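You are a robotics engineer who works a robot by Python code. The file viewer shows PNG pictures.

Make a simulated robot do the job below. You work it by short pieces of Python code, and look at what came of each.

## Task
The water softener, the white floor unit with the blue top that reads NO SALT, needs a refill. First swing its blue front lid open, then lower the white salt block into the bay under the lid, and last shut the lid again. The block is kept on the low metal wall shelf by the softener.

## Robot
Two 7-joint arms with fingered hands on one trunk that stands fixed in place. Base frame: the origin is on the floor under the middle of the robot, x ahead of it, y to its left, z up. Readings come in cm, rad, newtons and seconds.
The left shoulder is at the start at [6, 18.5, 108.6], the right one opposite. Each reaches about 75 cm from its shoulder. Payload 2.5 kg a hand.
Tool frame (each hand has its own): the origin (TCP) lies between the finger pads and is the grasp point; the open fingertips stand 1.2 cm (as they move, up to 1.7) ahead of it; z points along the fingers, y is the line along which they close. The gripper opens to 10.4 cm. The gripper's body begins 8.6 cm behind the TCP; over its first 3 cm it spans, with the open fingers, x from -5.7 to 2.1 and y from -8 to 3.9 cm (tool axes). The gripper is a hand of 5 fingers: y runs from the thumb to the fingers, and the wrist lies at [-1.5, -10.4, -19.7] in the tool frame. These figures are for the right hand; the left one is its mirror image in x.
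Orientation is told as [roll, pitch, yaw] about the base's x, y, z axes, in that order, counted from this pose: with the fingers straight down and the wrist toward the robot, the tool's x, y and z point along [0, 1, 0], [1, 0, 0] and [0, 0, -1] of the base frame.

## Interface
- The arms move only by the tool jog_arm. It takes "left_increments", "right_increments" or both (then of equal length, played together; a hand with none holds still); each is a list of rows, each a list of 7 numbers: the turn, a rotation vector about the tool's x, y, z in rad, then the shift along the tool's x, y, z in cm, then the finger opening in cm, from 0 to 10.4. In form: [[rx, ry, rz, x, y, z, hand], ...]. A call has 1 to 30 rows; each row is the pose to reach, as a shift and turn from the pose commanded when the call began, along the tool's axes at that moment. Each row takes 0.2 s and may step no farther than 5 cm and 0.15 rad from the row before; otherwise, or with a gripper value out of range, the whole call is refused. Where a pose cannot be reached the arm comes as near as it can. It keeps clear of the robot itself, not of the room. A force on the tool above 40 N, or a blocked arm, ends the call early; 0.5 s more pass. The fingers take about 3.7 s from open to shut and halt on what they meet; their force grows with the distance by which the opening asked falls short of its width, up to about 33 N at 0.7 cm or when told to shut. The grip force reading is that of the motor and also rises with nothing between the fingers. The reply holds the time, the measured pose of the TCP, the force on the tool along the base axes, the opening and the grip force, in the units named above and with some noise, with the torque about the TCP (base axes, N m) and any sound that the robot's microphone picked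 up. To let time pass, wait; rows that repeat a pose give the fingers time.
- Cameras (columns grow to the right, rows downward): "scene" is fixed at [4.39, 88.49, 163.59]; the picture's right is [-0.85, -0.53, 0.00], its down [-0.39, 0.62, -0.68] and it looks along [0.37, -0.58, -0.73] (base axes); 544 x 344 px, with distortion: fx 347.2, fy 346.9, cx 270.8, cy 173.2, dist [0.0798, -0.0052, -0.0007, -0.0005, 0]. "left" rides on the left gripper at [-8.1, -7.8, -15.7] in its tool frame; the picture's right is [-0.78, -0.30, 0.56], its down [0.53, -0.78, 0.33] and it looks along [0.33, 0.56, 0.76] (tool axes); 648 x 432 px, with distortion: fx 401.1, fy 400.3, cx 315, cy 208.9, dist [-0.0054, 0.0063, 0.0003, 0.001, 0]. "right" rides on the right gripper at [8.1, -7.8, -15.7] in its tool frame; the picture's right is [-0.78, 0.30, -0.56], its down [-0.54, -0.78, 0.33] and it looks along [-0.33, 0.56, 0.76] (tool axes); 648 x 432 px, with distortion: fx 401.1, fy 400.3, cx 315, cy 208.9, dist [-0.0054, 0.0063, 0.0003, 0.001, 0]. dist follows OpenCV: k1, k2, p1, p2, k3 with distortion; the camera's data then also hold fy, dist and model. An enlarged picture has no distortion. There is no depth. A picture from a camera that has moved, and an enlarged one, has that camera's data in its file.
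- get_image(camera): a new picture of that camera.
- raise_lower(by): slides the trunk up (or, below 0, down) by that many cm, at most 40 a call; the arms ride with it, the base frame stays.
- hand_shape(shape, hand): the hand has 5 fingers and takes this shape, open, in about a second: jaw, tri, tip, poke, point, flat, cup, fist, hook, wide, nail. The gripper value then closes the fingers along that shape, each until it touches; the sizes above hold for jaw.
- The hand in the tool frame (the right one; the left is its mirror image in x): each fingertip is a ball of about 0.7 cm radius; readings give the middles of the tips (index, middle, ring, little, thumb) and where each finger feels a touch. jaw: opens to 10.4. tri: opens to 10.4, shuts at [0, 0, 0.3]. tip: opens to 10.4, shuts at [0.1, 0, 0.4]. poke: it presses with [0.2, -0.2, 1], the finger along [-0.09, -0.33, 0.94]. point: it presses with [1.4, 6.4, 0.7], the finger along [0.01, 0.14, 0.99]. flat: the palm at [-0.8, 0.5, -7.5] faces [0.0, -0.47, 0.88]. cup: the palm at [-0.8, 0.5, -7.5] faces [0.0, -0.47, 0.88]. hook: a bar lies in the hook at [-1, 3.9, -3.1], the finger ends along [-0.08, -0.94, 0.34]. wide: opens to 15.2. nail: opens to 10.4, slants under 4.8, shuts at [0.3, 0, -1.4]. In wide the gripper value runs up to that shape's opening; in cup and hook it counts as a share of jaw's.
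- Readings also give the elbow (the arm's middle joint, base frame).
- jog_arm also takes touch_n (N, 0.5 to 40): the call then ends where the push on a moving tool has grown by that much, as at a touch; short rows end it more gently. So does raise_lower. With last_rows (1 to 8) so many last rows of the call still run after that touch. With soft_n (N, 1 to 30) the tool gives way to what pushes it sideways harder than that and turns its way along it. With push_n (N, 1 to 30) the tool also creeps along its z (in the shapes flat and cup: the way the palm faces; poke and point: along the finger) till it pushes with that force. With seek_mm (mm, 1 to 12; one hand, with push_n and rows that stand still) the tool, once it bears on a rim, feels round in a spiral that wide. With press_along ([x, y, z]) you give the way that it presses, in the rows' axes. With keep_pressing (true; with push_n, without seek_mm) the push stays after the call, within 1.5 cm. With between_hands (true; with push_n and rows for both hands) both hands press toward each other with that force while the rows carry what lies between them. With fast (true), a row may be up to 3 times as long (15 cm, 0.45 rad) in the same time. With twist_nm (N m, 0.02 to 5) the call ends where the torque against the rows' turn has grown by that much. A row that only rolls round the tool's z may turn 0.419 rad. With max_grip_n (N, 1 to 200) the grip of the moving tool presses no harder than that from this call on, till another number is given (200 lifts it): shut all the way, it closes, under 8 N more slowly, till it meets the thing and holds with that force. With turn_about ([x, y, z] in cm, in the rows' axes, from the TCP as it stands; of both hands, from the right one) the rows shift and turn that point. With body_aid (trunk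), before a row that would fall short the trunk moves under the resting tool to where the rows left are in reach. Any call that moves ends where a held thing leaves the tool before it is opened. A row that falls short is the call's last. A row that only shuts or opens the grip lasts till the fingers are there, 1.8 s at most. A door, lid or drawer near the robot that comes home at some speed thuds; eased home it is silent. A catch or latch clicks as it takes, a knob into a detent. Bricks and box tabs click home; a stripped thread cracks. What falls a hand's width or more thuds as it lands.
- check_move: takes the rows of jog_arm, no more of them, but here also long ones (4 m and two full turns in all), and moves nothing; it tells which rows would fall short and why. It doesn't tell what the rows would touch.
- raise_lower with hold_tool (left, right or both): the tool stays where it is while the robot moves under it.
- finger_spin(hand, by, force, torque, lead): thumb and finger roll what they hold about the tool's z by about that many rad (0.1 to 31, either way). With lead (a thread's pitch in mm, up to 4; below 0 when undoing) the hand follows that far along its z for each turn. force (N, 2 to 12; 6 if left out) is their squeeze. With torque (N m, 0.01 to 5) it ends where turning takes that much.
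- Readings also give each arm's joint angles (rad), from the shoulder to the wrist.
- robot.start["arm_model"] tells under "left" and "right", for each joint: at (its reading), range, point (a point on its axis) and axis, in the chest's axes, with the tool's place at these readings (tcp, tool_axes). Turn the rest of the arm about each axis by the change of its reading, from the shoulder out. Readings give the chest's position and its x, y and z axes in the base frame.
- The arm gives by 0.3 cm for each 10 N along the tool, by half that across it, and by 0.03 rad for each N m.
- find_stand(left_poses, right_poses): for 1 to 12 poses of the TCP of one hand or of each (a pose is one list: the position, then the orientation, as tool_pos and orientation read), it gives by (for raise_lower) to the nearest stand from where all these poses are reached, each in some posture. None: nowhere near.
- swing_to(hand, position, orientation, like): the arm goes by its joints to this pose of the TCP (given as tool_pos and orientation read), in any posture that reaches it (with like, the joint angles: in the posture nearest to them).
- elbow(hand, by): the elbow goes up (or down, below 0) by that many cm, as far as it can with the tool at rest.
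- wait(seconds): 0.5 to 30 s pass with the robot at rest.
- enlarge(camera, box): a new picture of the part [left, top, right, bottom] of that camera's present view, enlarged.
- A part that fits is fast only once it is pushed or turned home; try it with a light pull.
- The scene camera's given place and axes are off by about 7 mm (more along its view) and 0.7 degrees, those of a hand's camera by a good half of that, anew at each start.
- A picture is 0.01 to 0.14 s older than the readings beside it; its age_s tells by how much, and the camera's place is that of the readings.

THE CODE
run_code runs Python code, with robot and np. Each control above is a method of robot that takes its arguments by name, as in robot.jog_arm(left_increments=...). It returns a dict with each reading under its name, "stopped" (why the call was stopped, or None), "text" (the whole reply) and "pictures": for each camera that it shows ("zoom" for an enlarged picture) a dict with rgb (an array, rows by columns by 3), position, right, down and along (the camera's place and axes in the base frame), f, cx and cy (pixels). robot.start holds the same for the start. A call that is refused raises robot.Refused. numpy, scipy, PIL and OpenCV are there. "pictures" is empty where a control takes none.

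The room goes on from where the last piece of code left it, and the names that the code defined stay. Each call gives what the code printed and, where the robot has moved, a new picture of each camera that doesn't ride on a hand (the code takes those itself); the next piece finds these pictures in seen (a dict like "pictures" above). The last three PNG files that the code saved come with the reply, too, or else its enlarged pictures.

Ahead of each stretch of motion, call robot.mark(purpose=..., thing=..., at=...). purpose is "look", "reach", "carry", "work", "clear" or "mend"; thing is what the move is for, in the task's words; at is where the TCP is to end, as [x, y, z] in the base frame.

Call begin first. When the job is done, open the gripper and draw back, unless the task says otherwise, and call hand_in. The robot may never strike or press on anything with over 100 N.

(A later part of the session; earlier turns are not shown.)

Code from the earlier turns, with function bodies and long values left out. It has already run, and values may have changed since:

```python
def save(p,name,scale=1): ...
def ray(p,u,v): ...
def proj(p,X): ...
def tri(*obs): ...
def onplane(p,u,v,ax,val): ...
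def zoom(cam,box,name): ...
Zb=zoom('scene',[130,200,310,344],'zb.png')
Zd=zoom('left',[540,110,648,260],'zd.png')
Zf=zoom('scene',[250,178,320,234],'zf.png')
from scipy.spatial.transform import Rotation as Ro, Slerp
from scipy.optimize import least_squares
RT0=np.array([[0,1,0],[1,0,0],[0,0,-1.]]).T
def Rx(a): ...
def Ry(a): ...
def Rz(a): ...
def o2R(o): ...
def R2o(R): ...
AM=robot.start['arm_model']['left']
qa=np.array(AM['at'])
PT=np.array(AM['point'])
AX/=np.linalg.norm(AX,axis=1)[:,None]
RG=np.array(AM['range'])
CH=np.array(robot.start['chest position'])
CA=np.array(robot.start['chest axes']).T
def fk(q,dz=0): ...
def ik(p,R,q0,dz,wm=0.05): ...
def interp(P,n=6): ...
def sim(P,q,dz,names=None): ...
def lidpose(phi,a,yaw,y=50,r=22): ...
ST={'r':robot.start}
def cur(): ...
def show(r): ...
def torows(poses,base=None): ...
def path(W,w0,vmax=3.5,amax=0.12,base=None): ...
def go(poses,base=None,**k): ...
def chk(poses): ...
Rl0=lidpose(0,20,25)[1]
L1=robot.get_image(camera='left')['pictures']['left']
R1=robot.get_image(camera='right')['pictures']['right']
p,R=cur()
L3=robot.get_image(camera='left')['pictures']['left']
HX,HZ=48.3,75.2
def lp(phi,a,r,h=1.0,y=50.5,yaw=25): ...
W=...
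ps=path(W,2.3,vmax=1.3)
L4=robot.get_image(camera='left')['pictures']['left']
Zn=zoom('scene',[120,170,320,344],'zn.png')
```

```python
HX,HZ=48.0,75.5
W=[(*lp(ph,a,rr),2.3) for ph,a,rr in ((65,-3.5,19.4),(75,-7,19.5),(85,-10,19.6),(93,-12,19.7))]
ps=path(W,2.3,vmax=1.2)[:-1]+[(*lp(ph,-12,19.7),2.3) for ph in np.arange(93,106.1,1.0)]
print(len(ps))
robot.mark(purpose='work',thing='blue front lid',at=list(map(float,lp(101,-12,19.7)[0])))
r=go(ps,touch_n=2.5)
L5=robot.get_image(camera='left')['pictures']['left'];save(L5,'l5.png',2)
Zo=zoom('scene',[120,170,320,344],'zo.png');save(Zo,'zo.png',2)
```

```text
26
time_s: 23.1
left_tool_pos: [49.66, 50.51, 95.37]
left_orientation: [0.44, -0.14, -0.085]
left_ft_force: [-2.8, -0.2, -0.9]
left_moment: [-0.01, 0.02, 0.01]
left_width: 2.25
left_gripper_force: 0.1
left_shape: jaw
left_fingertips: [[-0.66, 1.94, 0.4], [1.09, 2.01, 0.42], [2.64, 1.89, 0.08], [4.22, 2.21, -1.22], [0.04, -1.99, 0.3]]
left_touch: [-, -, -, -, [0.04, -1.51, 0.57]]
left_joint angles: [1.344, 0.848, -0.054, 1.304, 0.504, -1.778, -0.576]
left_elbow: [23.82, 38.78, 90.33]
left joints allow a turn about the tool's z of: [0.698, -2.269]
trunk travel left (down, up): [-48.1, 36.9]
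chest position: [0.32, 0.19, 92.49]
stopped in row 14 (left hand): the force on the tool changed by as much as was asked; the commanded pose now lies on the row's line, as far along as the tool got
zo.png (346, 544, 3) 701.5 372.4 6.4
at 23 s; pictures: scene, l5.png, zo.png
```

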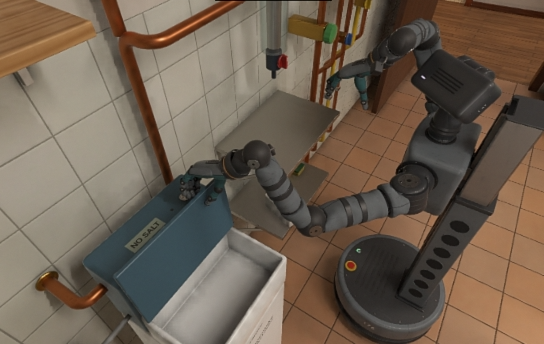

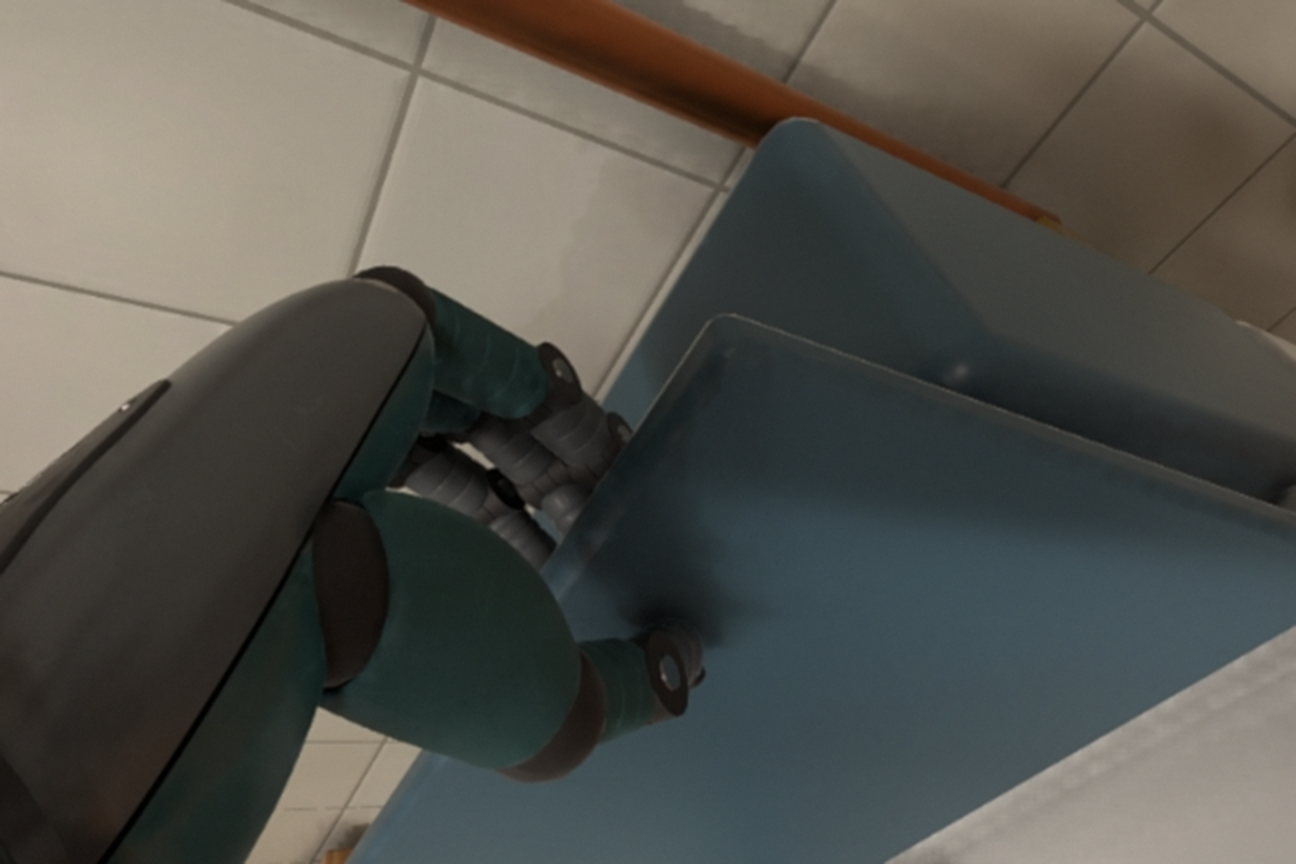

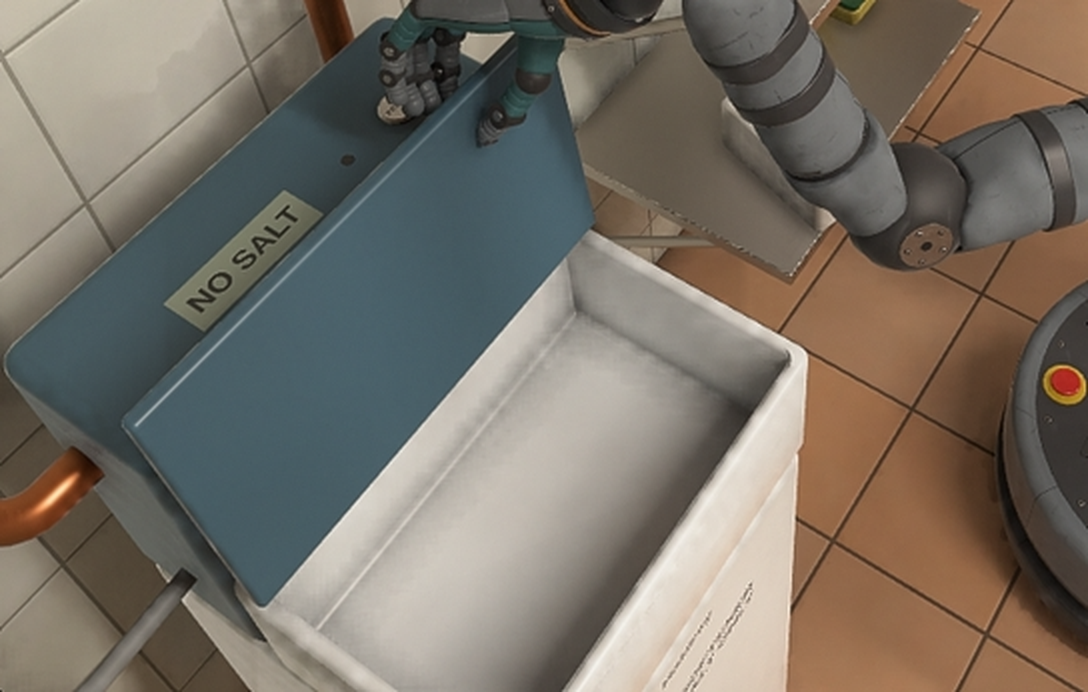

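```python
print('tip',onplane(L5,726/2,335/2,1,43.3),'side edge',onplane(L5,1290/2,520/2,1,43.2),onplane(L5,1000/2,415/2,1,43.2))
print('left tip',onplane(Zo,127/2,424/2,1,76.8),'left rear',onplane(Zo,262/2,606/2,1,76.8))
print('right rear',onplane(Zo,594/2,226/2,1,43.2))
print('rim inner',[onplane(Zo,u/2,v/2,2,74.2) for u,v in ((790,358),(580,240),(300,620),(400,688),(572,688))])
print('floor corner',[onplane(Zo,577/2,313/2,1,y) for y in (44,44.5,45)], tri((Zo,577/2,313/2),(L4,1290/2,700/2)))
print('floor rear edge',[onplane(Zo,u/2,v/2,2,61) for u,v in ((577,313),(320,625),(755,415))],onplane(L4,1000/2,845/2,2,61))
```

```text
tip [48.81 43.3  97.5 ] side edge [47.41 43.2  80.76] [48.53 43.2  90.9 ]
left tip [49.15 76.8  96.83] left rear [47.22 76.8  74.83]
right rear [46.43 43.2  75.31]
rim inner [array([28.5 , 44.27, 74.2 ]), array([47.1 , 44.22, 74.2 ]), array([44.91, 76.07, 74.2 ]), array([36.95, 75.77, 74.2 ]), array([28.2 , 70.25, 74.2 ])]
floor corner [array([48.9 , 44.  , 61.81]), array([48.4 , 44.5 , 62.96]), array([47.9, 45. , 64.1])] (array([44.59, 48.12, 70.82]), [0.36, 0.36])
floor rear edge [array([49.26, 43.65, 61.  ]), array([49.44, 73.73, 61.  ]), array([31.81, 43.52, 61.  ])] [50.04 69.32 61.  ]
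at 23 s; pictures: none, as the robot has not moved
```

```python
print('blk rear left',tri((Zf,295/2,208/2),(L1,1135/2,182/2)),'rear right',tri((Zf,460/2,96/2),(L1,1266/2,134/2)),'front left',tri((Zf,603/2,478/2),(L1,1216/2,370/2),(R1,177/2,508/2)),'front right',tri((Zf,768/2,362/2),(R1,246/2,580/2)))
HS=[((x,y,z),1.0) for x in (-0.8,1.1,2.8) for y,z in ((5.9,0.3),(6.2,-2),(5.8,-4),(4.5,-6))]+[((4.6,5.7,-1.9),1),((4.8,4.5,-5),1),((4.5,2.5,-8),1.4),((-1,3,-8),1.4),((4.2,0,-10),1.6),((-.8,0,-10),1.6),
    ((0,-6,0.2),.9),((0,-5.8,-3),1.1),((0,-5,-6),1.4),((0,-4.5,-9),2),((1.5,-4.5,-12.5),4),((1.5,-7,-15),4),((1.5,-10.4,-19.7),4.8),((-8.5,-8.4,-16.6),2.8)]
HP=np.array([h[0] for h in HS],float);HR=np.array([h[1] for h in HS])
BOX={'upshelf':([42.4,-23,76],[72,20.4,78.3]),'lowshelf':([42.4,-23,40.3],[72,20.4,42.5]),'front':([27.5,43,0],[28.7,77,74.8]),'rside':([27.5,43,0],[64,44.3,74.8]),'lside':([27.5,75.9,0],[64,77.2,74.8]),'rear':([47.3,43,0],[64,77,89.3]),'lid':([46.8,43,75],[49.6,77,97.6]),'rhand':([25,-2,102],[40,7,116])}
def bd(P,b):
    lo,hi=map(np.array,b);d=np.maximum(np.maximum(lo-P,P-hi),0);return np.linalg.norm(d,axis=1)
def ik2(p,R,q0,dz):
    return ik(p,R,q0,dz,wm=0.015)
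def evalp(ps,q=None,dz=None,extra=None,step=2):
    q=np.array(ST['r']['left_joint angles']) if q is None else q
    dz=ST['r']['chest position'][2]-CH[2] if dz is None else dz
    for i,(p,R,w) in enumerate(ps):
        q,e=ik2(np.array(p),R,q,dz);pts=fk(q,dz)[2]
        hp=HP.copy();k=np.clip(1+hp[:,2]/7,0,1);hp[:,1]-=np.sign(hp[:,1])*k*(10.4-w)/2
        P=np.vstack([hp@R.T+p,np.linspace(pts[3],pts[5],6),np.linspace(pts[1],pts[3],5)]);rad=np.r_[HR,[5]*6,[5.5]*5]
        if extra is not None: P=np.vstack([P,extra@R.T+p]);rad=np.r_[rad,np.zeros(len(extra))]
        B=dict(BOX);B['rhand']=([25,-2,118+dz],[40,7,132+dz])
        c=sorted((round(float((bd(P,b)-rad).min()),1),n,int((bd(P,b)-rad).argmin())) for n,b in B.items())[:2]
        if i%step==0 or i==len(ps)-1: print(i,np.round(p,1),'e%.1f'%e,q,'elb',pts[3].round(0),c)
    return q
def Rg(yaw,tilt):return Rz(yaw-90)@Ry(-tilt)@Rz(90)@RT0
p,R=cur()
W=[(p+[-0.3,-0.3,3.0],R,3.2),([46.5,47,100.8],R,4.2),([39,37,96],Rz(15)@Ry(-25)@Rx(20)@RT0,6),([36,28,80],Rz(50)@Ry(-15)@Rx(25)@RT0,8.5),([35,16,61],Rg(73,22),10.4),([39.5,11.7,53],Rg(73,15),10.4)]
ps=path(W,2.3,vmax=3.2)
print(len(ps));q=evalp(ps)
c=robot.check_move(left_increments=torows(ps));print(c['text'],c.keys())
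```

```text
blk rear left (array([57.39,  9.66, 49.38]), [0.41, 0.41]) rear right (array([55.34,  1.99, 48.97]), [0.32, 0.32]) front left (array([42.31, 14.66, 50.48]), [0.41, 0.31, 0.39]) front right (array([40.  ,  7.63, 50.16]), [0.26, 0.26])
27
0 [49.6 50.5 96.6] e0.0 [ 1.41  0.84 -0.09  1.24  0.49 -1.78 -0.59] elb [24. 38. 92.] [(-0.9, 'lid', 18), (5.9, 'rear', 18)]
2 [ 47.3  48.  100.6] e0.0 [ 1.54  0.82 -0.14  1.3   0.48 -1.92 -0.55] elb [25. 38. 94.] [(1.8, 'lid', 0), (10.0, 'rear', 0)]
4 [43.4 43.3 99.9] e0.0 [ 1.4   1.01 -0.22  1.72  0.75 -1.99 -0.15] elb [21. 41. 92.] [(1.5, 'lid', 0), (9.7, 'rear', 0)]
6 [40.2 39.  97.5] e0.0 [ 1.18  1.16 -0.18  2.13  0.82 -1.99  0.33] elb [17. 43. 90.] [(3.6, 'lid', 4), (9.5, 'rear', 0)]
8 [38.1 34.9 93.6] e0.0 [ 1.93  1.33 -1.23  2.38  0.92 -1.99  0.98] elb [13. 44. 96.] [(6.9, 'lid', 8), (7.7, 'rhand', 25)]
10 [37.  32.2 88.7] e0.0 [ 2.54  1.03 -2.15  2.39  1.13 -1.99  1.55] elb [ 15.  41. 104.] [(5.5, 'rhand', 25), (9.4, 'lid', 8)]
12 [36.3 29.7 83.2] e0.0 [ 2.39  0.76 -2.25  2.29  1.34 -1.99  1.93] elb [ 21.  36. 107.] [(3.0, 'rhand', 31), (10.7, 'upshelf', 19)]
14 [35.8 26.6 77.7] e0.0 [ 2.21  0.62 -2.24  2.21  1.44 -1.95  2.23] elb [ 25.  33. 105.] [(4.4, 'rhand', 31), (6.5, 'upshelf', 25)]
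16 [35.5 23.8 73.3] e0.0 [ 2.1   0.6  -2.23  2.26  1.41 -1.85  2.55] elb [ 27.  32. 103.] [(4.9, 'upshelf', 15), (6.8, 'rhand', 31)]
18 [35.3 21.5 69.8] e0.0 [ 1.99  0.61 -2.23  2.35  1.28 -1.78  2.86] elb [ 28.  33. 101.] [(4.9, 'upshelf', 15), (8.9, 'rhand', 30)]
20 [35.1 19.1 66. ] e0.4 [ 1.51  0.75 -1.91  2.4   0.89 -1.99  2.98] elb [27. 35. 90.] [(5.7, 'upshelf', 25), (11.9, 'front', 36)]
22 [35.  15.9 60.8] e1.5 [ 1.12  0.72 -1.78  2.31  0.5  -1.99  2.98] elb [25. 35. 83.] [(5.5, 'upshelf', 25), (6.1, 'front', 36)]
24 [37.4 13.1 55.8] e0.0 [ 1.02  0.53 -1.77  2.04  0.48 -1.96  2.96] elb [27. 30. 80.] [(2.4, 'upshelf', 25), (8.0, 'front', 36)]
26 [39.5 11.7 53. ] e0.0 [ 1.01  0.43 -1.74  1.83  0.52 -1.88  2.86] elb [27. 28. 79.] [(2.2, 'upshelf', 25), (9.1, 'lowshelf', 4)]
left hand would fall short: row 22, 23, 24 (row 22: joint 6, 7 at its end (1 is at the shoulder); short by 2.8 cm and 0.105 rad; another posture of the arm reaches the last pose; with body_aid the robot looks for a place from which the rows are in reach)
left fingertips at the last pose, as now bent (base frame): [[40.4, 13.3, 52.6], [38.9, 13.8, 52.2], [37.3, 14.3, 52.2], [35.7, 15.1, 53.0], [38.7, 9.7, 52.6]] dict_keys(['stopped', 'text', 'left hand would fall short', 'left fingertips at the last pose, as now bent (base frame)', 'pictures'])
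at 23 s; pictures: scene
```

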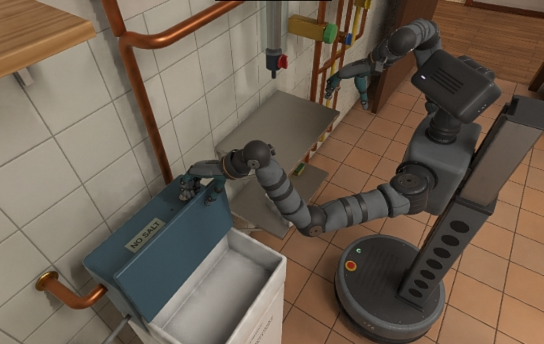

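```python
def rod(a,t):
    K=np.array([[0,-a[2],a[1]],[a[2],0,-a[0]],[-a[1],a[0],0]]);return np.eye(3)+np.sin(t)*K+(1-np.cos(t))*K@K
TCP0=np.array(AM['tcp']);TA0=Ro.from_matrix(np.array(AM['tool_axes']).T).as_matrix()
def fk(q,dz=0):
    R=np.eye(3);t=np.zeros(3);pts=[]
    for i in range(7):
        pts.append(R@PT[i]+t);Ri=rod(AX[i],q[i]-qa[i]);t=t+R@(PT[i]-Ri@PT[i]);R=R@Ri
    c=CH+[0,0,dz]
    return CA@(R@TCP0+t)+c,CA@R@TA0,np.array(pts)@CA.T+c
def clear(q,dz,extra=None):
    p,R,pts=fk(q,dz)
    P=np.vstack([HP@R.T+p,np.linspace(pts[3],pts[5],6)]);rad=np.r_[HR,[5]*6]
    if extra is not None: P=np.vstack([P,extra@R.T+p]);rad=np.r_[rad,np.zeros(len(extra))]
    B=dict(BOX);B['rhand']=([18,-2,118+dz],[40,10,140+dz]);B['body']=([-12,-12,80+dz],[11,11,120+dz])
    out=[]
    for b in B.values():
        lo,hi=map(np.array,b);d=np.maximum(lo-P,P-hi);out.append((np.linalg.norm(np.maximum(d,0),axis=1)+np.minimum(d.max(1),0)-rad).min())
    return np.array(out),p,R
def plan(q0,q1,dz,N=9,marg=5,extra=None,up=None,wup=0):
    def f(x):
        Q=np.vstack([q0,x.reshape(-1,7),q1]);res=[np.diff(Q,axis=0).ravel()*2,np.diff(Q,2,axis=0).ravel()*4];Ps=[fk(q0,dz)[0]]
        for i,q in enumerate(Q[1:-1]):
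            c,p,R=clear(q,dz,extra);Ps.append(p)
            m=marg*(0.6 if i in (0,N-1) else 1)
            res+= [np.maximum(m-c,0)*0.7,10*np.maximum(RG[:,0]+.22-q,0),10*np.maximum(q-RG[:,1]+.22,0)]
            if up is not None: res.append(wup*(R@up)[:2])
        Ps.append(fk(q1,dz)[0]);res+=[np.diff(Ps,axis=0).ravel()*0.1,np.diff(Ps,2,axis=0).ravel()*0.2]
        return np.concatenate(res)
    s=least_squares(f,np.linspace(q0,q1,N+2)[1:-1].ravel(),max_nfev=40)
    return np.vstack([q0,s.x.reshape(-1,7),q1])
dz=ST['r']['chest position'][2]-CH[2]
p,R=cur();q0=np.array(ST['r']['left_joint angles'])
pA=p+[-0.8,-0.6,4.2];RA=Ry(-4)@R
for _ in range(3):q0,e=ik2(pA,RA,q0,dz)
pG=np.array([38.8,11.9,53]);RG_=Rg(73,20)
q1=np.array([0.4,0.2,-0.9,1.7,-0.3,-1.6,2.0])
for _ in range(5):q1,e=ik2(pG,RG_,q1,dz)
print(q0,q1,e)
Q=plan(q0,q1,dz)
for q in Q:
    c,pp,RR=clear(q,dz);print(q,pp,R2o(RR),c.min().round(1),c.argmin())
W=[(pA,RA,3.2)]+[(*fk(q,dz)[:2],min(10.4,4.2+0.8*i)) for i,q in enumerate(Q[1:-1])]+[(pG,RG_,10.4)]
ps=path(W,2.3,vmax=3.2);print(len(ps));evalp(ps);chk(ps[:30])
```

```text
[ 1.46  0.84 -0.09  1.29  0.5  -1.8  -0.57] [ 0.18  0.25 -0.85  1.9  -0.44 -1.88  2.09] 0.00019691976483586398
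[ 1.46  0.84 -0.09  1.29  0.5  -1.8  -0.57] [48.86 49.91 99.57] [ 0.45 -0.21 -0.09] 2.9 6
[ 1.3   0.84 -0.2   1.58  0.52 -1.83 -0.33] [49.82 43.99 96.68] [ 0.53 -0.19 -0.07] 1.9 6
[ 1.14  0.82 -0.29  1.82  0.52 -1.81 -0.1 ] [51.02 37.1  92.33] [ 0.55 -0.22 -0.12] 4.5 6
[ 0.97  0.82 -0.33  1.98  0.53 -1.79  0.12] [50.37 32.55 86.56] [ 0.47 -0.21 -0.1 ] 6.1 2
[ 0.8   0.82 -0.31  2.04  0.55 -1.78  0.37] [48.74 30.05 80.12] [ 0.27 -0.16  0.03] 5.3 2
[ 0.62  0.81 -0.27  2.03  0.56 -1.78  0.66] [46.89 29.24 73.59] [ 0.07 -0.04  0.27] 5.7 0
[ 0.45  0.76 -0.26  1.96  0.51 -1.79  0.99] [44.55 29.27 65.96] [-0.05  0.14  0.62] 2.9 0
[ 0.26  0.68 -0.45  1.86  0.25 -1.76  1.31] [39.55 28.57 54.16] [0.1  0.18 0.91] 2.1 0
[ 0.19  0.55 -0.56  1.87  0.03 -1.77  1.62] [38.12 24.31 50.63] [0.02 0.11 1.08] 5.3 0
[ 0.17  0.41 -0.69  1.9  -0.2  -1.81  1.87] [38.46 18.37 50.85] [-0.16  0.05  1.19] 4.4 0
[ 0.18  0.25 -0.85  1.9  -0.44 -1.88  2.09] [38.8 11.9 53. ] [-0.35  0.    1.27] 3.1 0
29
0 [49.4 50.5 96.6] e0.0 [ 1.39  0.85 -0.07  1.27  0.5  -1.78 -0.58] elb [24. 39. 91.] [(-0.9, 'lid', 18), (5.9, 'rear', 18)]
2 [49.2 47.7 98.6] e0.0 [ 1.38  0.82 -0.09  1.42  0.48 -1.83 -0.5 ] elb [25. 38. 91.] [(-0.6, 'lid', 18), (7.7, 'rear', 18)]
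4 [50.2 42.2 95.7] e0.0 [ 1.24  0.76 -0.13  1.65  0.43 -1.87 -0.34] elb [25. 37. 88.] [(-0.4, 'lid', 18), (4.8, 'rear', 18)]
6 [51.  37.1 92.3] e0.0 [ 1.1   0.7  -0.17  1.82  0.4  -1.87 -0.22] elb [25. 36. 85.] [(4.6, 'lid', 18), (5.0, 'rear', 18)]
8 [50.5 33.1 87.5] e0.0 [ 0.94  0.66 -0.17  1.96  0.37 -1.88 -0.08] elb [25. 35. 81.] [(5.4, 'front', 36), (5.4, 'rside', 36)]
10 [49.3 30.5 82. ] e0.0 [ 0.78  0.6  -0.13  2.03  0.35 -1.89  0.08] elb [23. 34. 78.] [(5.3, 'front', 36), (5.3, 'rside', 36)]
12 [47.8 29.5 76.8] e0.0 [ 0.64  0.55 -0.07  2.04  0.33 -1.91  0.25] elb [21. 33. 75.] [(6.7, 'front', 36), (6.7, 'rside', 36)]
14 [46.5 29.2 72.4] e0.0 [ 0.54  0.5  -0.02  2.02  0.29 -1.92  0.4 ] elb [20. 31. 73.] [(5.7, 'upshelf', 21), (7.0, 'lid', 12)]
16 [45.4 29.3 68.6] e0.0 [ 0.47  0.45  0.02  1.96  0.24 -1.94  0.55] elb [19. 30. 72.] [(5.2, 'upshelf', 25), (6.1, 'rear', 13)]
18 [43.4 29.2 63.1] e0.0 [ 0.32  0.4   0.01  1.96  0.11 -1.88  0.7 ] elb [16. 29. 70.] [(-0.1, 'upshelf', 25), (5.8, 'rside', 13)]
20 [40.9 28.9 57.4] e0.0 [ 0.21  0.36 -0.06  1.91 -0.02 -1.83  0.82] elb [13. 28. 68.] [(-1.4, 'upshelf', 25), (6.1, 'rside', 12)]
22 [38.7 27.1 52. ] e0.0 [ 0.09  0.27 -0.13  1.85 -0.2  -1.75  1.03] elb [10. 25. 67.] [(3.2, 'upshelf', 31), (7.7, 'rside', 12)]
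24 [38.2 21.5 50.7] e0.0 [ 0.    0.12 -0.25  1.89 -0.44 -1.69  1.33] elb [ 8. 21. 66.] [(4.8, 'upshelf', 25), (8.6, 'lowshelf', 0)]
26 [38.6 15.3 51.5] e0.0 [-0.06 -0.01 -0.4   1.9  -0.67 -1.63  1.6 ] elb [ 6. 17. 65.] [(3.8, 'upshelf', 25), (7.8, 'lowshelf', 4)]
28 [38.8 11.9 53. ] e0.0 [-0.08 -0.08 -0.49  1.9  -0.8  -1.62  1.73] elb [ 6. 16. 66.] [(3.1, 'upshelf', 25), (9.2, 'lowshelf', 8)]
every row is in reach
left fingertips at the last pose, as now bent (base frame): [[39.8, 13.5, 52.7], [38.2, 14.0, 52.1], [36.7, 14.4, 52.0], [35.0, 15.3, 52.6], [38.0, 9.9, 52.6]]
at 23 s; pictures: scene
```

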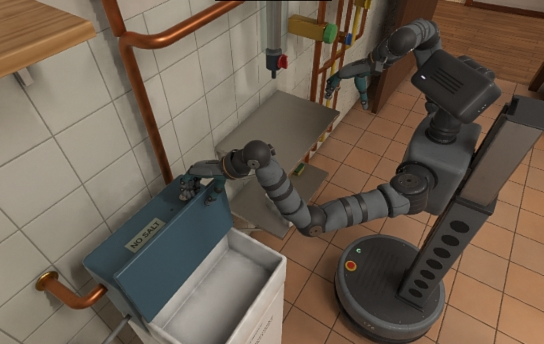

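```python
p,R=cur()
W=[(p+[-0.5,-0.4,3.6],Ry(-3)@R,3.0),([48.5,46.5,100.2],o2R([0.46,-0.27,-0.09]),3.8),([48.5,38,97],o2R([0.45,-0.36,-0.06]),5.2),([47,33,86],o2R([0.3,-0.32,0.08]),7),
   ([42,29.5,72],o2R([0.0,-0.2,0.45]),9),([37.5,21,59],o2R([-0.28,-0.05,1.0]),10.4),(pG,RG_,10.4)]
ps=path(W,2.3,vmax=3.2);print(len(ps));evalp(ps,step=1);chk(ps[:30])
```

```text
25
0 [49.5 50.5 96.6] e0.0 [ 1.4   0.84 -0.08  1.26  0.5  -1.77 -0.59] elb [24. 39. 91.] [(-0.9, 'lid', 18), (5.9, 'rear', 18)]
1 [49.2 50.1 99. ] e0.0 [ 1.46  0.84 -0.09  1.27  0.49 -1.79 -0.58] elb [24. 39. 92.] [(-0.1, 'lid', 18), (8.2, 'rear', 18)]
2 [ 48.6  47.4 100.1] e0.0 [ 1.4   0.83 -0.05  1.44  0.51 -1.84 -0.49] elb [24. 38. 91.] [(0.9, 'lid', 18), (9.2, 'rear', 18)]
3 [48.5 44.3 99.9] e0.0 [ 1.33  0.8  -0.04  1.59  0.5  -1.88 -0.39] elb [25. 38. 90.] [(0.7, 'lid', 18), (8.8, 'rear', 18)]
4 [48.5 41.4 99. ] e0.0 [ 1.26  0.76 -0.03  1.73  0.49 -1.9  -0.29] elb [25. 37. 88.] [(0.9, 'lid', 18), (7.9, 'rear', 18)]
5 [48.5 38.7 97.5] e0.0 [ 1.18  0.73 -0.04  1.85  0.46 -1.92 -0.2 ] elb [25. 37. 87.] [(2.2, 'lid', 8), (7.3, 'rear', 18)]
6 [48.4 36.6 95.3] e0.0 [ 1.09  0.7  -0.04  1.95  0.43 -1.93 -0.11] elb [25. 36. 85.] [(3.2, 'lid', 12), (6.9, 'front', 36)]
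7 [48.1 35.2 92.5] e0.0 [ 0.99  0.69 -0.02  2.03  0.41 -1.94 -0.04] elb [25. 36. 83.] [(3.4, 'lid', 12), (5.7, 'front', 36)]
8 [47.6 34.2 89.6] e0.0 [ 0.89  0.67 -0.01  2.09  0.38 -1.94  0.03] elb [24. 35. 81.] [(4.2, 'lid', 12), (5.0, 'front', 36)]
9 [47.1 33.2 86.7] e0.0 [ 0.79  0.65  0.01  2.15  0.36 -1.93  0.1 ] elb [23. 35. 79.] [(4.8, 'front', 36), (4.8, 'lid', 12)]
10 [46.5 32.4 83.9] e0.0 [ 0.69  0.62  0.02  2.2   0.32 -1.92  0.17] elb [21. 34. 77.] [(5.3, 'front', 36), (5.3, 'lid', 12)]
11 [45.5 31.7 81. ] e0.0 [ 0.58  0.59  0.04  2.25  0.28 -1.92  0.24] elb [20. 34. 75.] [(5.5, 'lid', 12), (5.5, 'rear', 12)]
12 [44.4 31.1 78.2] e0.0 [ 0.47  0.56  0.07  2.29  0.24 -1.91  0.32] elb [18. 33. 73.] [(5.7, 'lid', 12), (5.7, 'rear', 12)]
13 [43.3 30.5 75.4] e0.0 [ 0.36  0.51  0.09  2.33  0.18 -1.88  0.39] elb [16. 32. 71.] [(5.9, 'lid', 12), (6.0, 'rear', 12)]
14 [42.2 29.7 72.6] e0.0 [ 0.26  0.46  0.09  2.36  0.12 -1.85  0.47] elb [14. 31. 70.] [(6.2, 'rside', 12), (6.5, 'lid', 12)]
15 [41.2 28.6 69.9] e0.0 [ 0.16  0.4   0.07  2.38  0.03 -1.81  0.57] elb [12. 29. 68.] [(6.0, 'upshelf', 17), (6.9, 'rside', 12)]
16 [40.1 27.3 67.3] e0.0 [ 0.06  0.33  0.04  2.4  -0.07 -1.76  0.67] elb [10. 27. 67.] [(5.6, 'upshelf', 17), (7.8, 'rside', 12)]
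17 [39.1 25.9 65. ] e0.0 [-0.02  0.25 -0.    2.4  -0.18 -1.72  0.78] elb [ 7. 25. 66.] [(5.2, 'upshelf', 25), (9.0, 'rside', 12)]
18 [38.2 24.2 62.7] e0.0 [-0.1   0.18 -0.06  2.38 -0.3  -1.66  0.9 ] elb [ 5. 23. 66.] [(4.7, 'upshelf', 25), (10.5, 'rside', 12)]
19 [37.6 22.3 60.4] e0.0 [-0.16  0.1  -0.13  2.34 -0.43 -1.61  1.04] elb [ 4. 21. 66.] [(4.4, 'upshelf', 25), (12.3, 'rside', 12)]
20 [37.5 20.1 58.2] e0.0 [-0.19  0.02 -0.21  2.26 -0.57 -1.56  1.19] elb [ 3. 19. 66.] [(3.9, 'upshelf', 25), (14.5, 'rside', 12)]
21 [37.7 17.7 56.3] e0.0 [-0.19 -0.05 -0.28  2.17 -0.69 -1.53  1.33] elb [ 3. 17. 66.] [(3.4, 'upshelf', 25), (13.0, 'lowshelf', 4)]
22 [38.  15.1 54.7] e0.0 [-0.18 -0.12 -0.34  2.05 -0.8  -1.51  1.47] elb [ 3. 15. 66.] [(3.1, 'upshelf', 25), (11.0, 'lowshelf', 8)]
23 [38.5 13.  53.5] e0.0 [-0.15 -0.17 -0.38  1.95 -0.87 -1.51  1.58] elb [ 4. 13. 66.] [(3.1, 'upshelf', 25), (9.8, 'lowshelf', 8)]
24 [38.8 11.9 53. ] e0.0 [-0.13 -0.19 -0.4   1.9  -0.89 -1.52  1.64] elb [ 4. 13. 66.] [(3.1, 'upshelf', 25), (9.2, 'lowshelf', 8)]
every row is in reach
left fingertips at the last pose, as now bent (base frame): [[39.8, 13.5, 52.7], [38.2, 14.0, 52.1], [36.7, 14.4, 52.0], [35.0, 15.3, 52.6], [38.0, 9.9, 52.6]]
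at 23 s; pictures: scene
```

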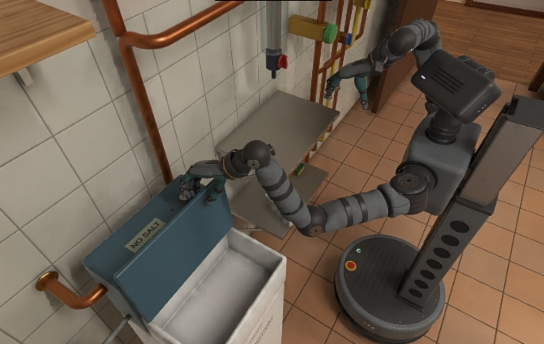

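```python
p,R=cur();pOpen,ROpen=p,R
W1=[(p+[-0.5,-0.3,4.0],Ry(-3)@R,3.0),([48.5,46.5,101],o2R([0.46,-0.27,-0.09]),3.8),([48.0,38,98],o2R([0.45,-0.38,-0.06]),5.2)]
robot.mark(purpose='clear',thing='blue front lid',at=[48.0,38,98])
r=go(path(W1,2.3,vmax=2.8))
L6=robot.get_image(camera='left')['pictures']['left'];save(L6,'l6.png',2)
Zp=zoom('scene',[120,170,320,344],'zp.png');save(Zp,'zp.png',2)
```

```text
time_s: 25.1
left_tool_pos: [48.02, 37.89, 97.9]
left_orientation: [0.456, -0.379, -0.061]
left_ft_force: [1.0, 0.1, -0.1]
left_moment: [-0.04, 0.0, 0.04]
left_width: 5.04
left_gripper_force: 0.1
left_shape: jaw
left_fingertips: [[-0.57, 3.33, 0.46], [1.16, 3.32, 0.44], [2.72, 3.38, 0.07], [4.13, 3.46, -1.16], [0.06, -3.44, 0.29]]
left_joint angles: [1.176, 0.747, -0.045, 1.915, 0.478, -1.941, -0.147]
left_elbow: [25.04, 36.74, 86.74]
left joints allow a turn about the tool's z of: [1.92, -0.524]
trunk travel left (down, up): [-48.1, 36.9]
chest position: [0.19, 0.19, 92.63]
zp.png (346, 544, 3) 701.5 372.4 6.4
at 25 s; pictures: scene, l6.png, zp.png
```

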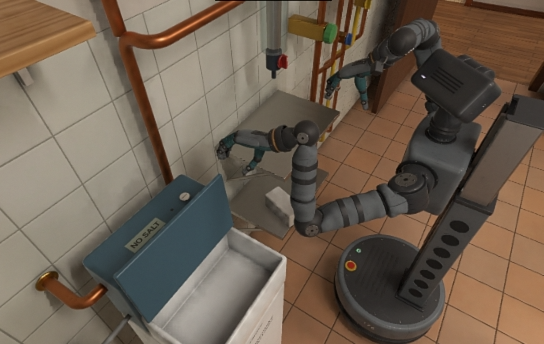

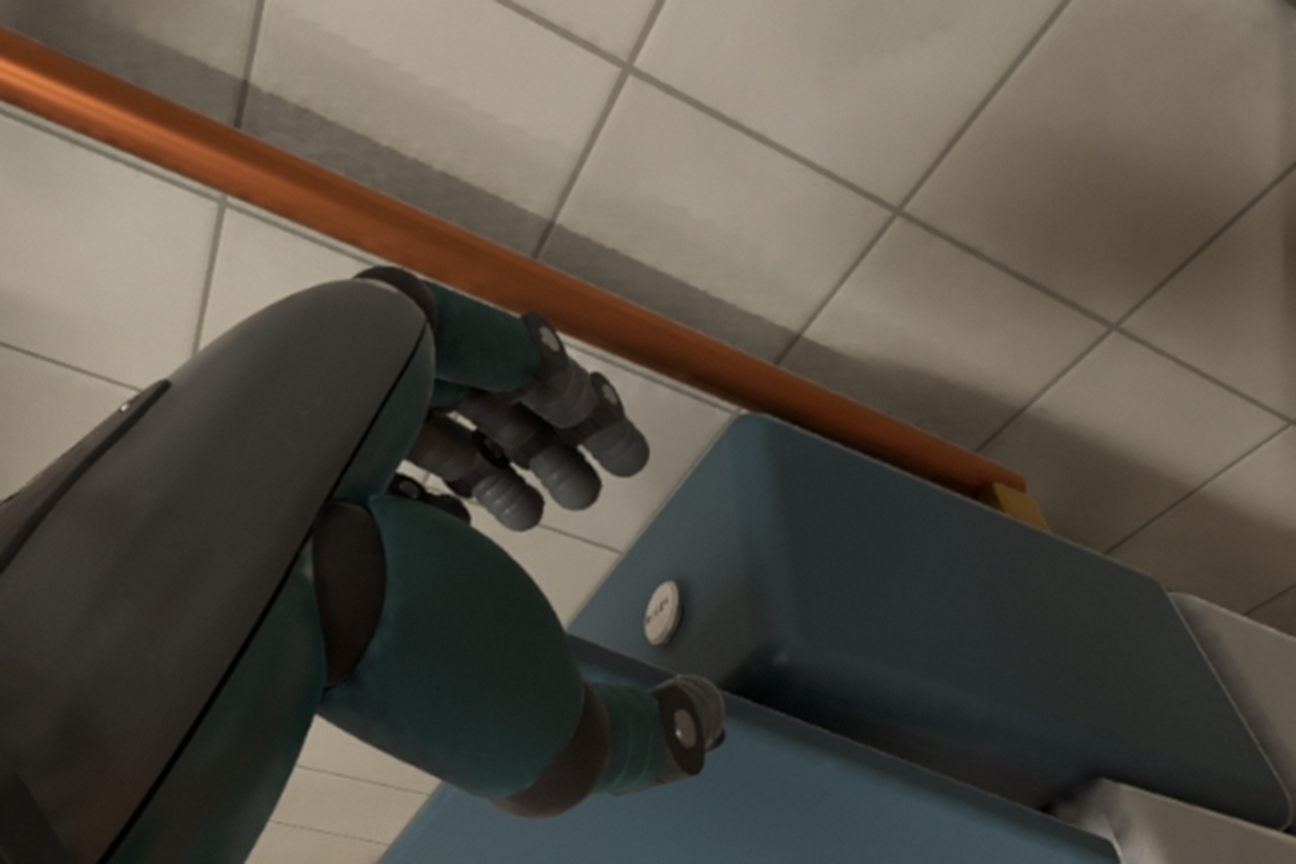

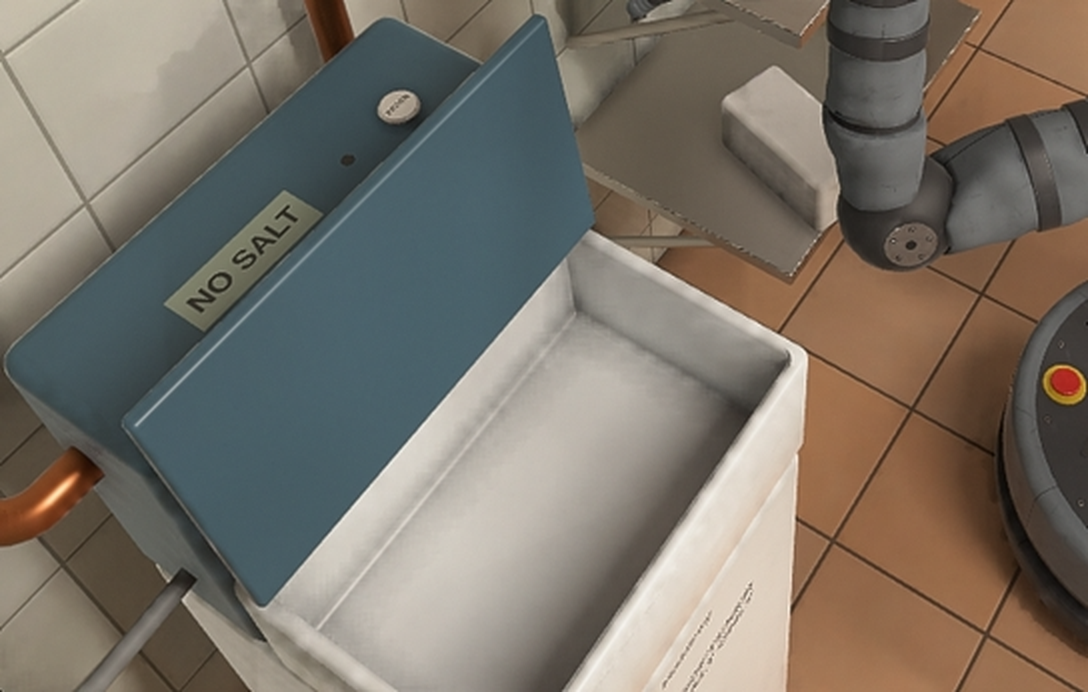

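```python
W2=[([46.5,32.5,86],o2R([0.3,-0.33,0.08]),7),([42,29.5,72],o2R([0.0,-0.2,0.45]),9),([37.3,21,59],o2R([-0.28,-0.05,1.0]),10.4),(pG,RG_,10.4)]
ps=path(W2,5.2,vmax=3.2);c=robot.check_move(left_increments=torows(ps));print(len(ps),c['text'])
assert 'every row' in c['text']
robot.mark(purpose='reach',thing='white salt block',at=list(map(float,pG)))
r=go(ps)
L7=robot.get_image(camera='left')['pictures']['left'];save(L7,'l7.png',2)
R2=robot.get_image(camera='right')['pictures']['right'];save(R2,'r2.png',2)
Zq=zoom('scene',[240,150,370,250],'zq.png');save(Zq,'zq.png',2)
```

```text
20 every row is in reach
left fingertips at the last pose, as now bent (base frame): [[40.1, 14.7, 52.9], [38.6, 15.2, 52.3], [37.1, 15.7, 52.2], [35.4, 16.4, 52.8], [37.6, 8.5, 52.8]]
time_s: 30.1
left_tool_pos: [38.41, 11.74, 53.09]
left_orientation: [-0.347, 0.005, 1.272]
left_ft_force: [-0.1, -0.5, 0.5]
left_moment: [0.03, 0.02, 0.01]
left_width: 10.17
left_gripper_force: 0.1
left_shape: jaw
left_fingertips: [[-0.62, 5.83, 0.29], [1.09, 5.94, 0.36], [2.74, 5.76, 0.0], [4.33, 5.58, -1.8], [0.04, -6.07, 0.26]]
left_joint angles: [-0.042, 0.014, -0.578, 1.916, -0.73, -1.698, 1.801]
left_elbow: [6.49, 17.93, 65.37]
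left joints allow a turn about the tool's z of: [6.283, -0.349]
trunk travel left (down, up): [-48.1, 36.9]
chest position: [0.23, 0.03, 92.54]
zq.png (346, 544, 3) 1203.1 154.5 80.1
at 30 s; pictures: scene, l7.png, r2.png, zq.png
```

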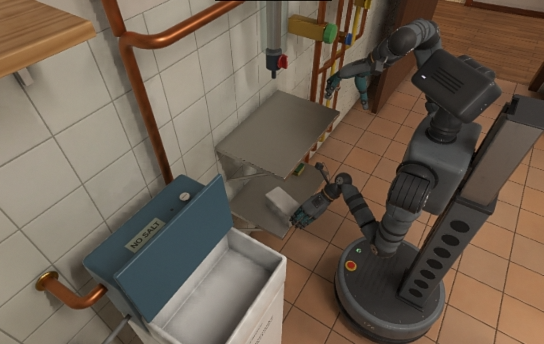

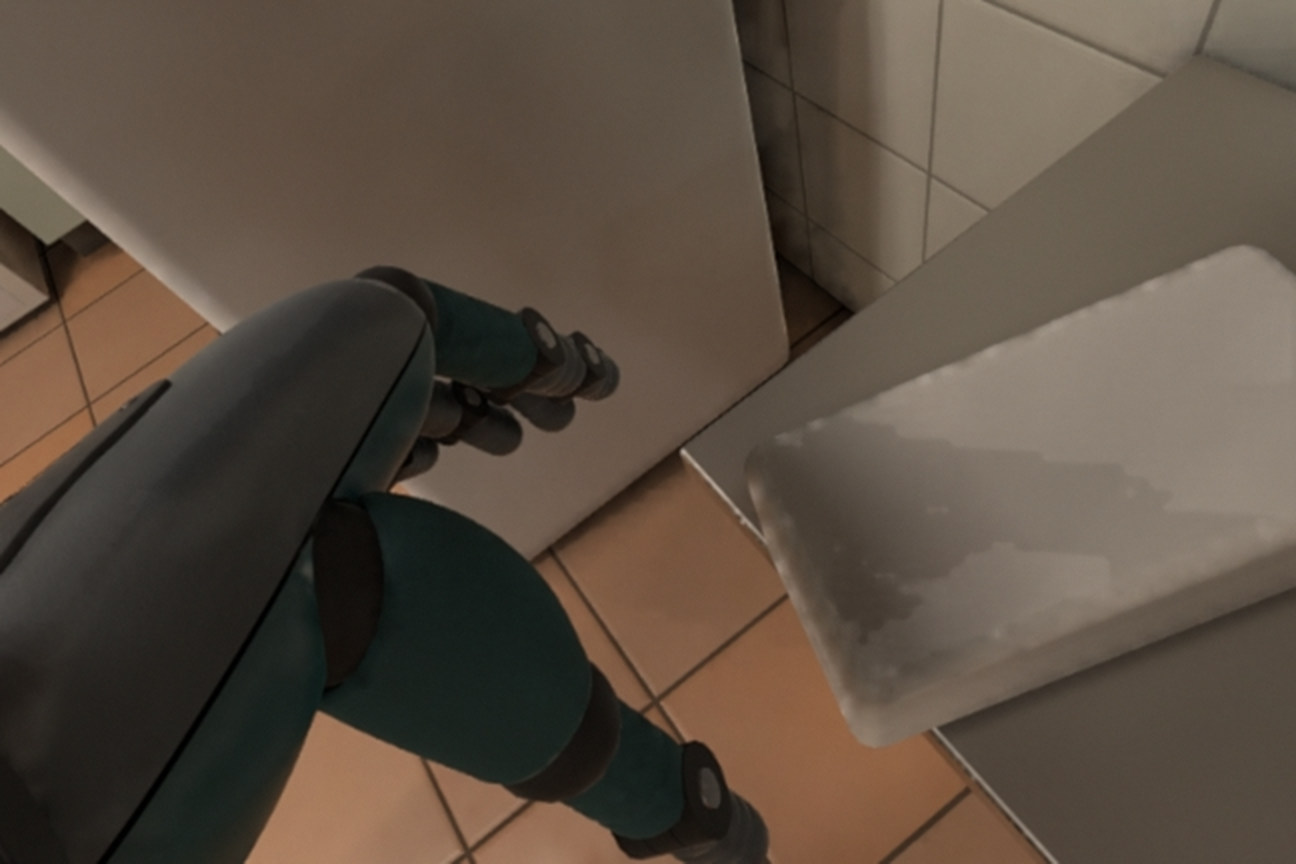

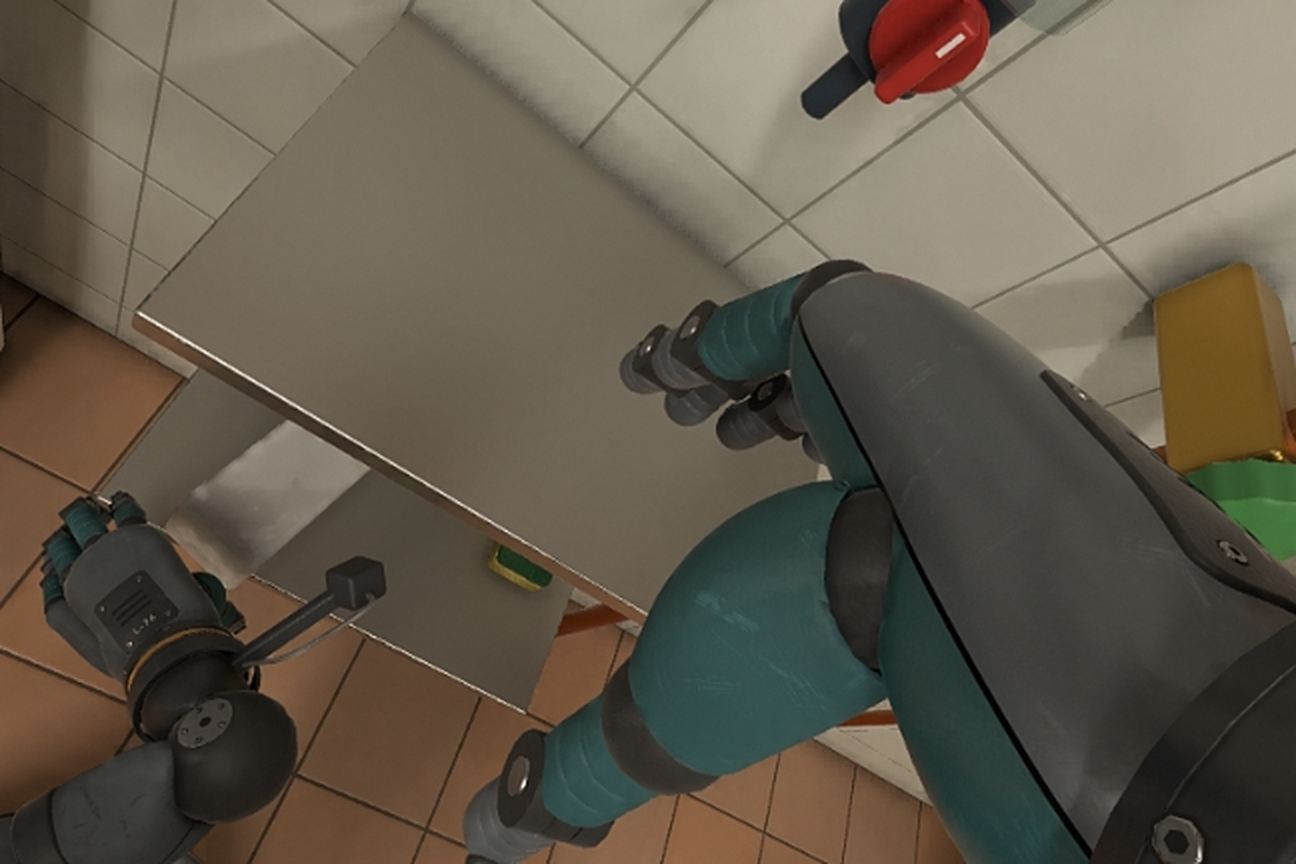

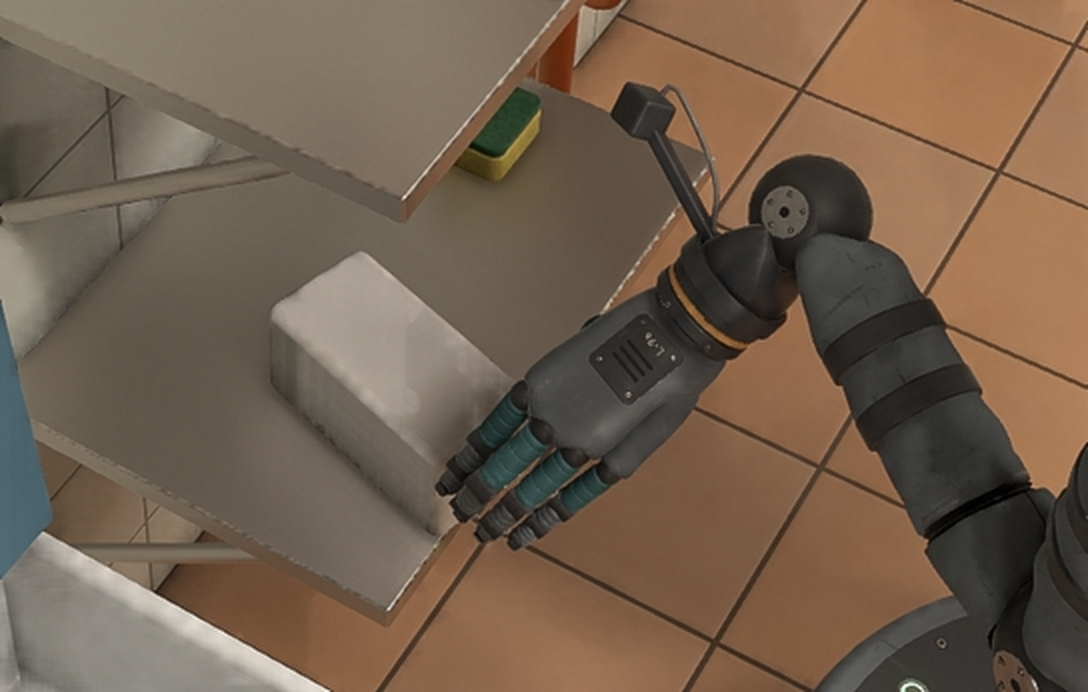

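```python
print('FL',tri((L7,738/2,448/2),(L1,1216/2,370/2),(Zd,1062/2,645/2)),'RL',tri((L7,1248/2,238/2),(L1,1135/2,182/2)),'FR',tri((L7,852/2,728/2),(Zf,768/2,362/2)))
print('shelf',tri((L7,683/2,451/2),(L1,1139/2,449/2)))
for z in (50,50.4):print(z,[onplane(L7,u/2,v/2,2,z) for u,v in ((738,448),(1248,238),(852,728),(1296,535))],onplane(L1,1266/2,134/2,2,z))
print('bottom edge',[onplane(L7,u/2,v/2,2,42.5) for u,v in ((868,752),(1296,588))])
for yaw,tilt,yy in ((90,12,58),(0,12,56),(0,12,54),(0,5,56)):
  for dzz in (-16,-6,4,12):
    out=[];q=np.array([0.8,0.5,0.3,1.4,0,-1.5,0.3])
    for z in (82,67):
        for _ in range(6):q,e=ik(np.array([37.8,yy,z]),Rg(yaw,tilt),q,dzz)
        pts=fk(q,dzz)[2];P=np.linspace(pts[3],pts[5],8)
        out.append((round(e,1),q.round(1),pts[3].round(0),round(float((bd(P,BOX['front'])-5).min()),1)))
    print(yaw,tilt,yy,dzz,*out[0],'|',*out[1])
```

```text
FL (array([42.72, 14.15, 50.  ]), [0.12, 0.18, 0.11]) RL (array([57.58,  9.62, 49.85]), [0.01, 0.01]) FR (array([40.17,  6.73, 48.87]), [0.04, 0.04])
shelf (array([42.82, 19.65, 42.  ]), [0.05, 0.05])
50 [array([42.84, 14.19, 50.  ]), array([57.45,  9.58, 50.  ]), array([40.11,  6.59, 50.  ]), array([50.8 ,  3.66, 50.  ])] [55.13  2.27 50.  ]
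50.4 [array([42.75, 13.99, 50.4 ]), array([57.08,  9.46, 50.4 ]), array([40.07,  6.53, 50.4 ]), array([50.55,  3.66, 50.4 ])] [54.91  2.45 50.4 ]
bottom edge [array([40.67,  6.77, 42.5 ]), array([53.89,  2.59, 42.5 ])]
90 12 58 -16 0.0 [ 1.1  0.4  0.8  1.6 -0.7 -1.8  0.3] [28. 31. 82.] 9.2 | 0.0 [ 0.8  0.2  1.   1.6 -0.7 -1.4  0.3] [25. 26. 75.] 3.1
90 12 58 -6 0.0 [ 0.7  0.4  0.8  1.6 -0.5 -1.7  0.5] [23. 30. 85.] 11.5 | 0.0 [ 0.5  0.3  0.9  1.4 -0.4 -1.2  0.6] [18. 27. 80.] 4.6
90 12 58 4 0.0 [ 0.4  0.4  0.8  1.5 -0.3 -1.4  0.7] [17. 29. 91.] 16.4 | 0.0 [ 0.3  0.3  0.8  1.1 -0.4 -0.9  0.9] [15. 29. 89.] 6.7
90 12 58 12 0.0 [ 0.3  0.4  0.8  1.3 -0.3 -1.2  0.9] [15. 29. 97.] 20.0 | 0.0 [ 0.5  0.5  0.7  0.4 -0.6 -0.5  1.3] [ 18.  32. 100.] 6.7
0 12 56 -16 0.0 [ 0.8  1.2  0.3  0.9  1.2 -1.8 -0.5] [14. 44. 88.] 14.0 | 0.0 [ 0.2  1.1  0.5  1.   1.3 -1.5 -0.7] [11. 43. 81.] 5.8
0 12 56 -6 0.0 [ 0.5  1.   0.6  1.   1.  -1.7 -0.7] [13. 42. 92.] 16.9 | 0.0 [ 0.4  0.9  0.5  0.7  1.1 -1.3 -1. ] [13. 40. 88.] 6.2
0 12 56 4 0.0 [ 0.4  0.9  0.8  0.9  0.9 -1.5 -0.9] [14. 40. 98.] 20.5 | 1.9 [ 0.6  0.8  0.7  0.2  0.8 -1.1 -1.4] [17. 40. 99.] 7.1
0 12 56 12 0.0 [ 0.5  0.8  0.8  0.5  0.7 -1.3 -1.2] [ 16.  39. 106.] 21.2 | 5.5 [ 0.5  0.7  0.9  0.2  0.8 -0.9 -1.5] [ 16.  38. 104.] 9.5
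0 12 54 -16 0.0 [ 0.6  1.3  0.3  1.1  1.3 -1.7 -0.4] [12. 45. 88.] 15.0 | 0.0 [ 0.1  1.1  0.5  1.1  1.4 -1.4 -0.6] [ 8. 43. 81.] 5.9
0 12 54 -6 0.0 [ 0.3  1.   0.6  1.1  1.1 -1.7 -0.6] [12. 42. 91.] 16.8 | 0.0 [ 0.2  0.9  0.5  0.9  1.2 -1.3 -0.8] [11. 40. 87.] 6.2
0 12 54 4 0.0 [ 0.3  0.8  0.8  1.   0.9 -1.6 -0.8] [13. 39. 96.] 19.9 | 0.6 [ 0.6  0.8  0.7  0.2  0.9 -1.1 -1.4] [17. 39. 99.] 6.5
0 12 54 12 0.0 [ 0.4  0.7  0.8  0.8  0.8 -1.4 -1. ] [ 14.  38. 103.] 21.2 | 4.3 [ 0.5  0.7  0.9  0.2  0.9 -0.9 -1.5] [ 16.  37. 104.] 8.8
0 5 56 -16 0.0 [ 0.6  1.2  0.3  1.1  1.2 -1.7 -0.5] [12. 44. 87.] 14.5 | 0.0 [ 0.1  1.1  0.6  1.1  1.3 -1.4 -0.6] [ 9. 43. 81.] 6.2
0 5 56 -6 0.0 [ 0.3  1.   0.6  1.2  1.  -1.6 -0.6] [12. 42. 90.] 16.8 | 0.0 [ 0.2  0.9  0.6  0.9  1.1 -1.3 -0.9] [11. 40. 86.] 6.7
0 5 56 4 0.0 [ 0.3  0.8  0.8  1.1  0.9 -1.5 -0.8] [13. 39. 96.] 20.1 | 0.1 [ 0.6  0.8  0.7  0.2  0.9 -1.  -1.4] [17. 39. 99.] 6.8
0 5 56 12 0.0 [ 0.4  0.7  0.8  0.8  0.8 -1.3 -1. ] [ 14.  37. 103.] 21.7 | 3.9 [ 0.5  0.7  0.8  0.2  0.8 -0.8 -1.5] [ 16.  38. 104.] 9.0
at 30 s; pictures: none, as the robot has not moved
```

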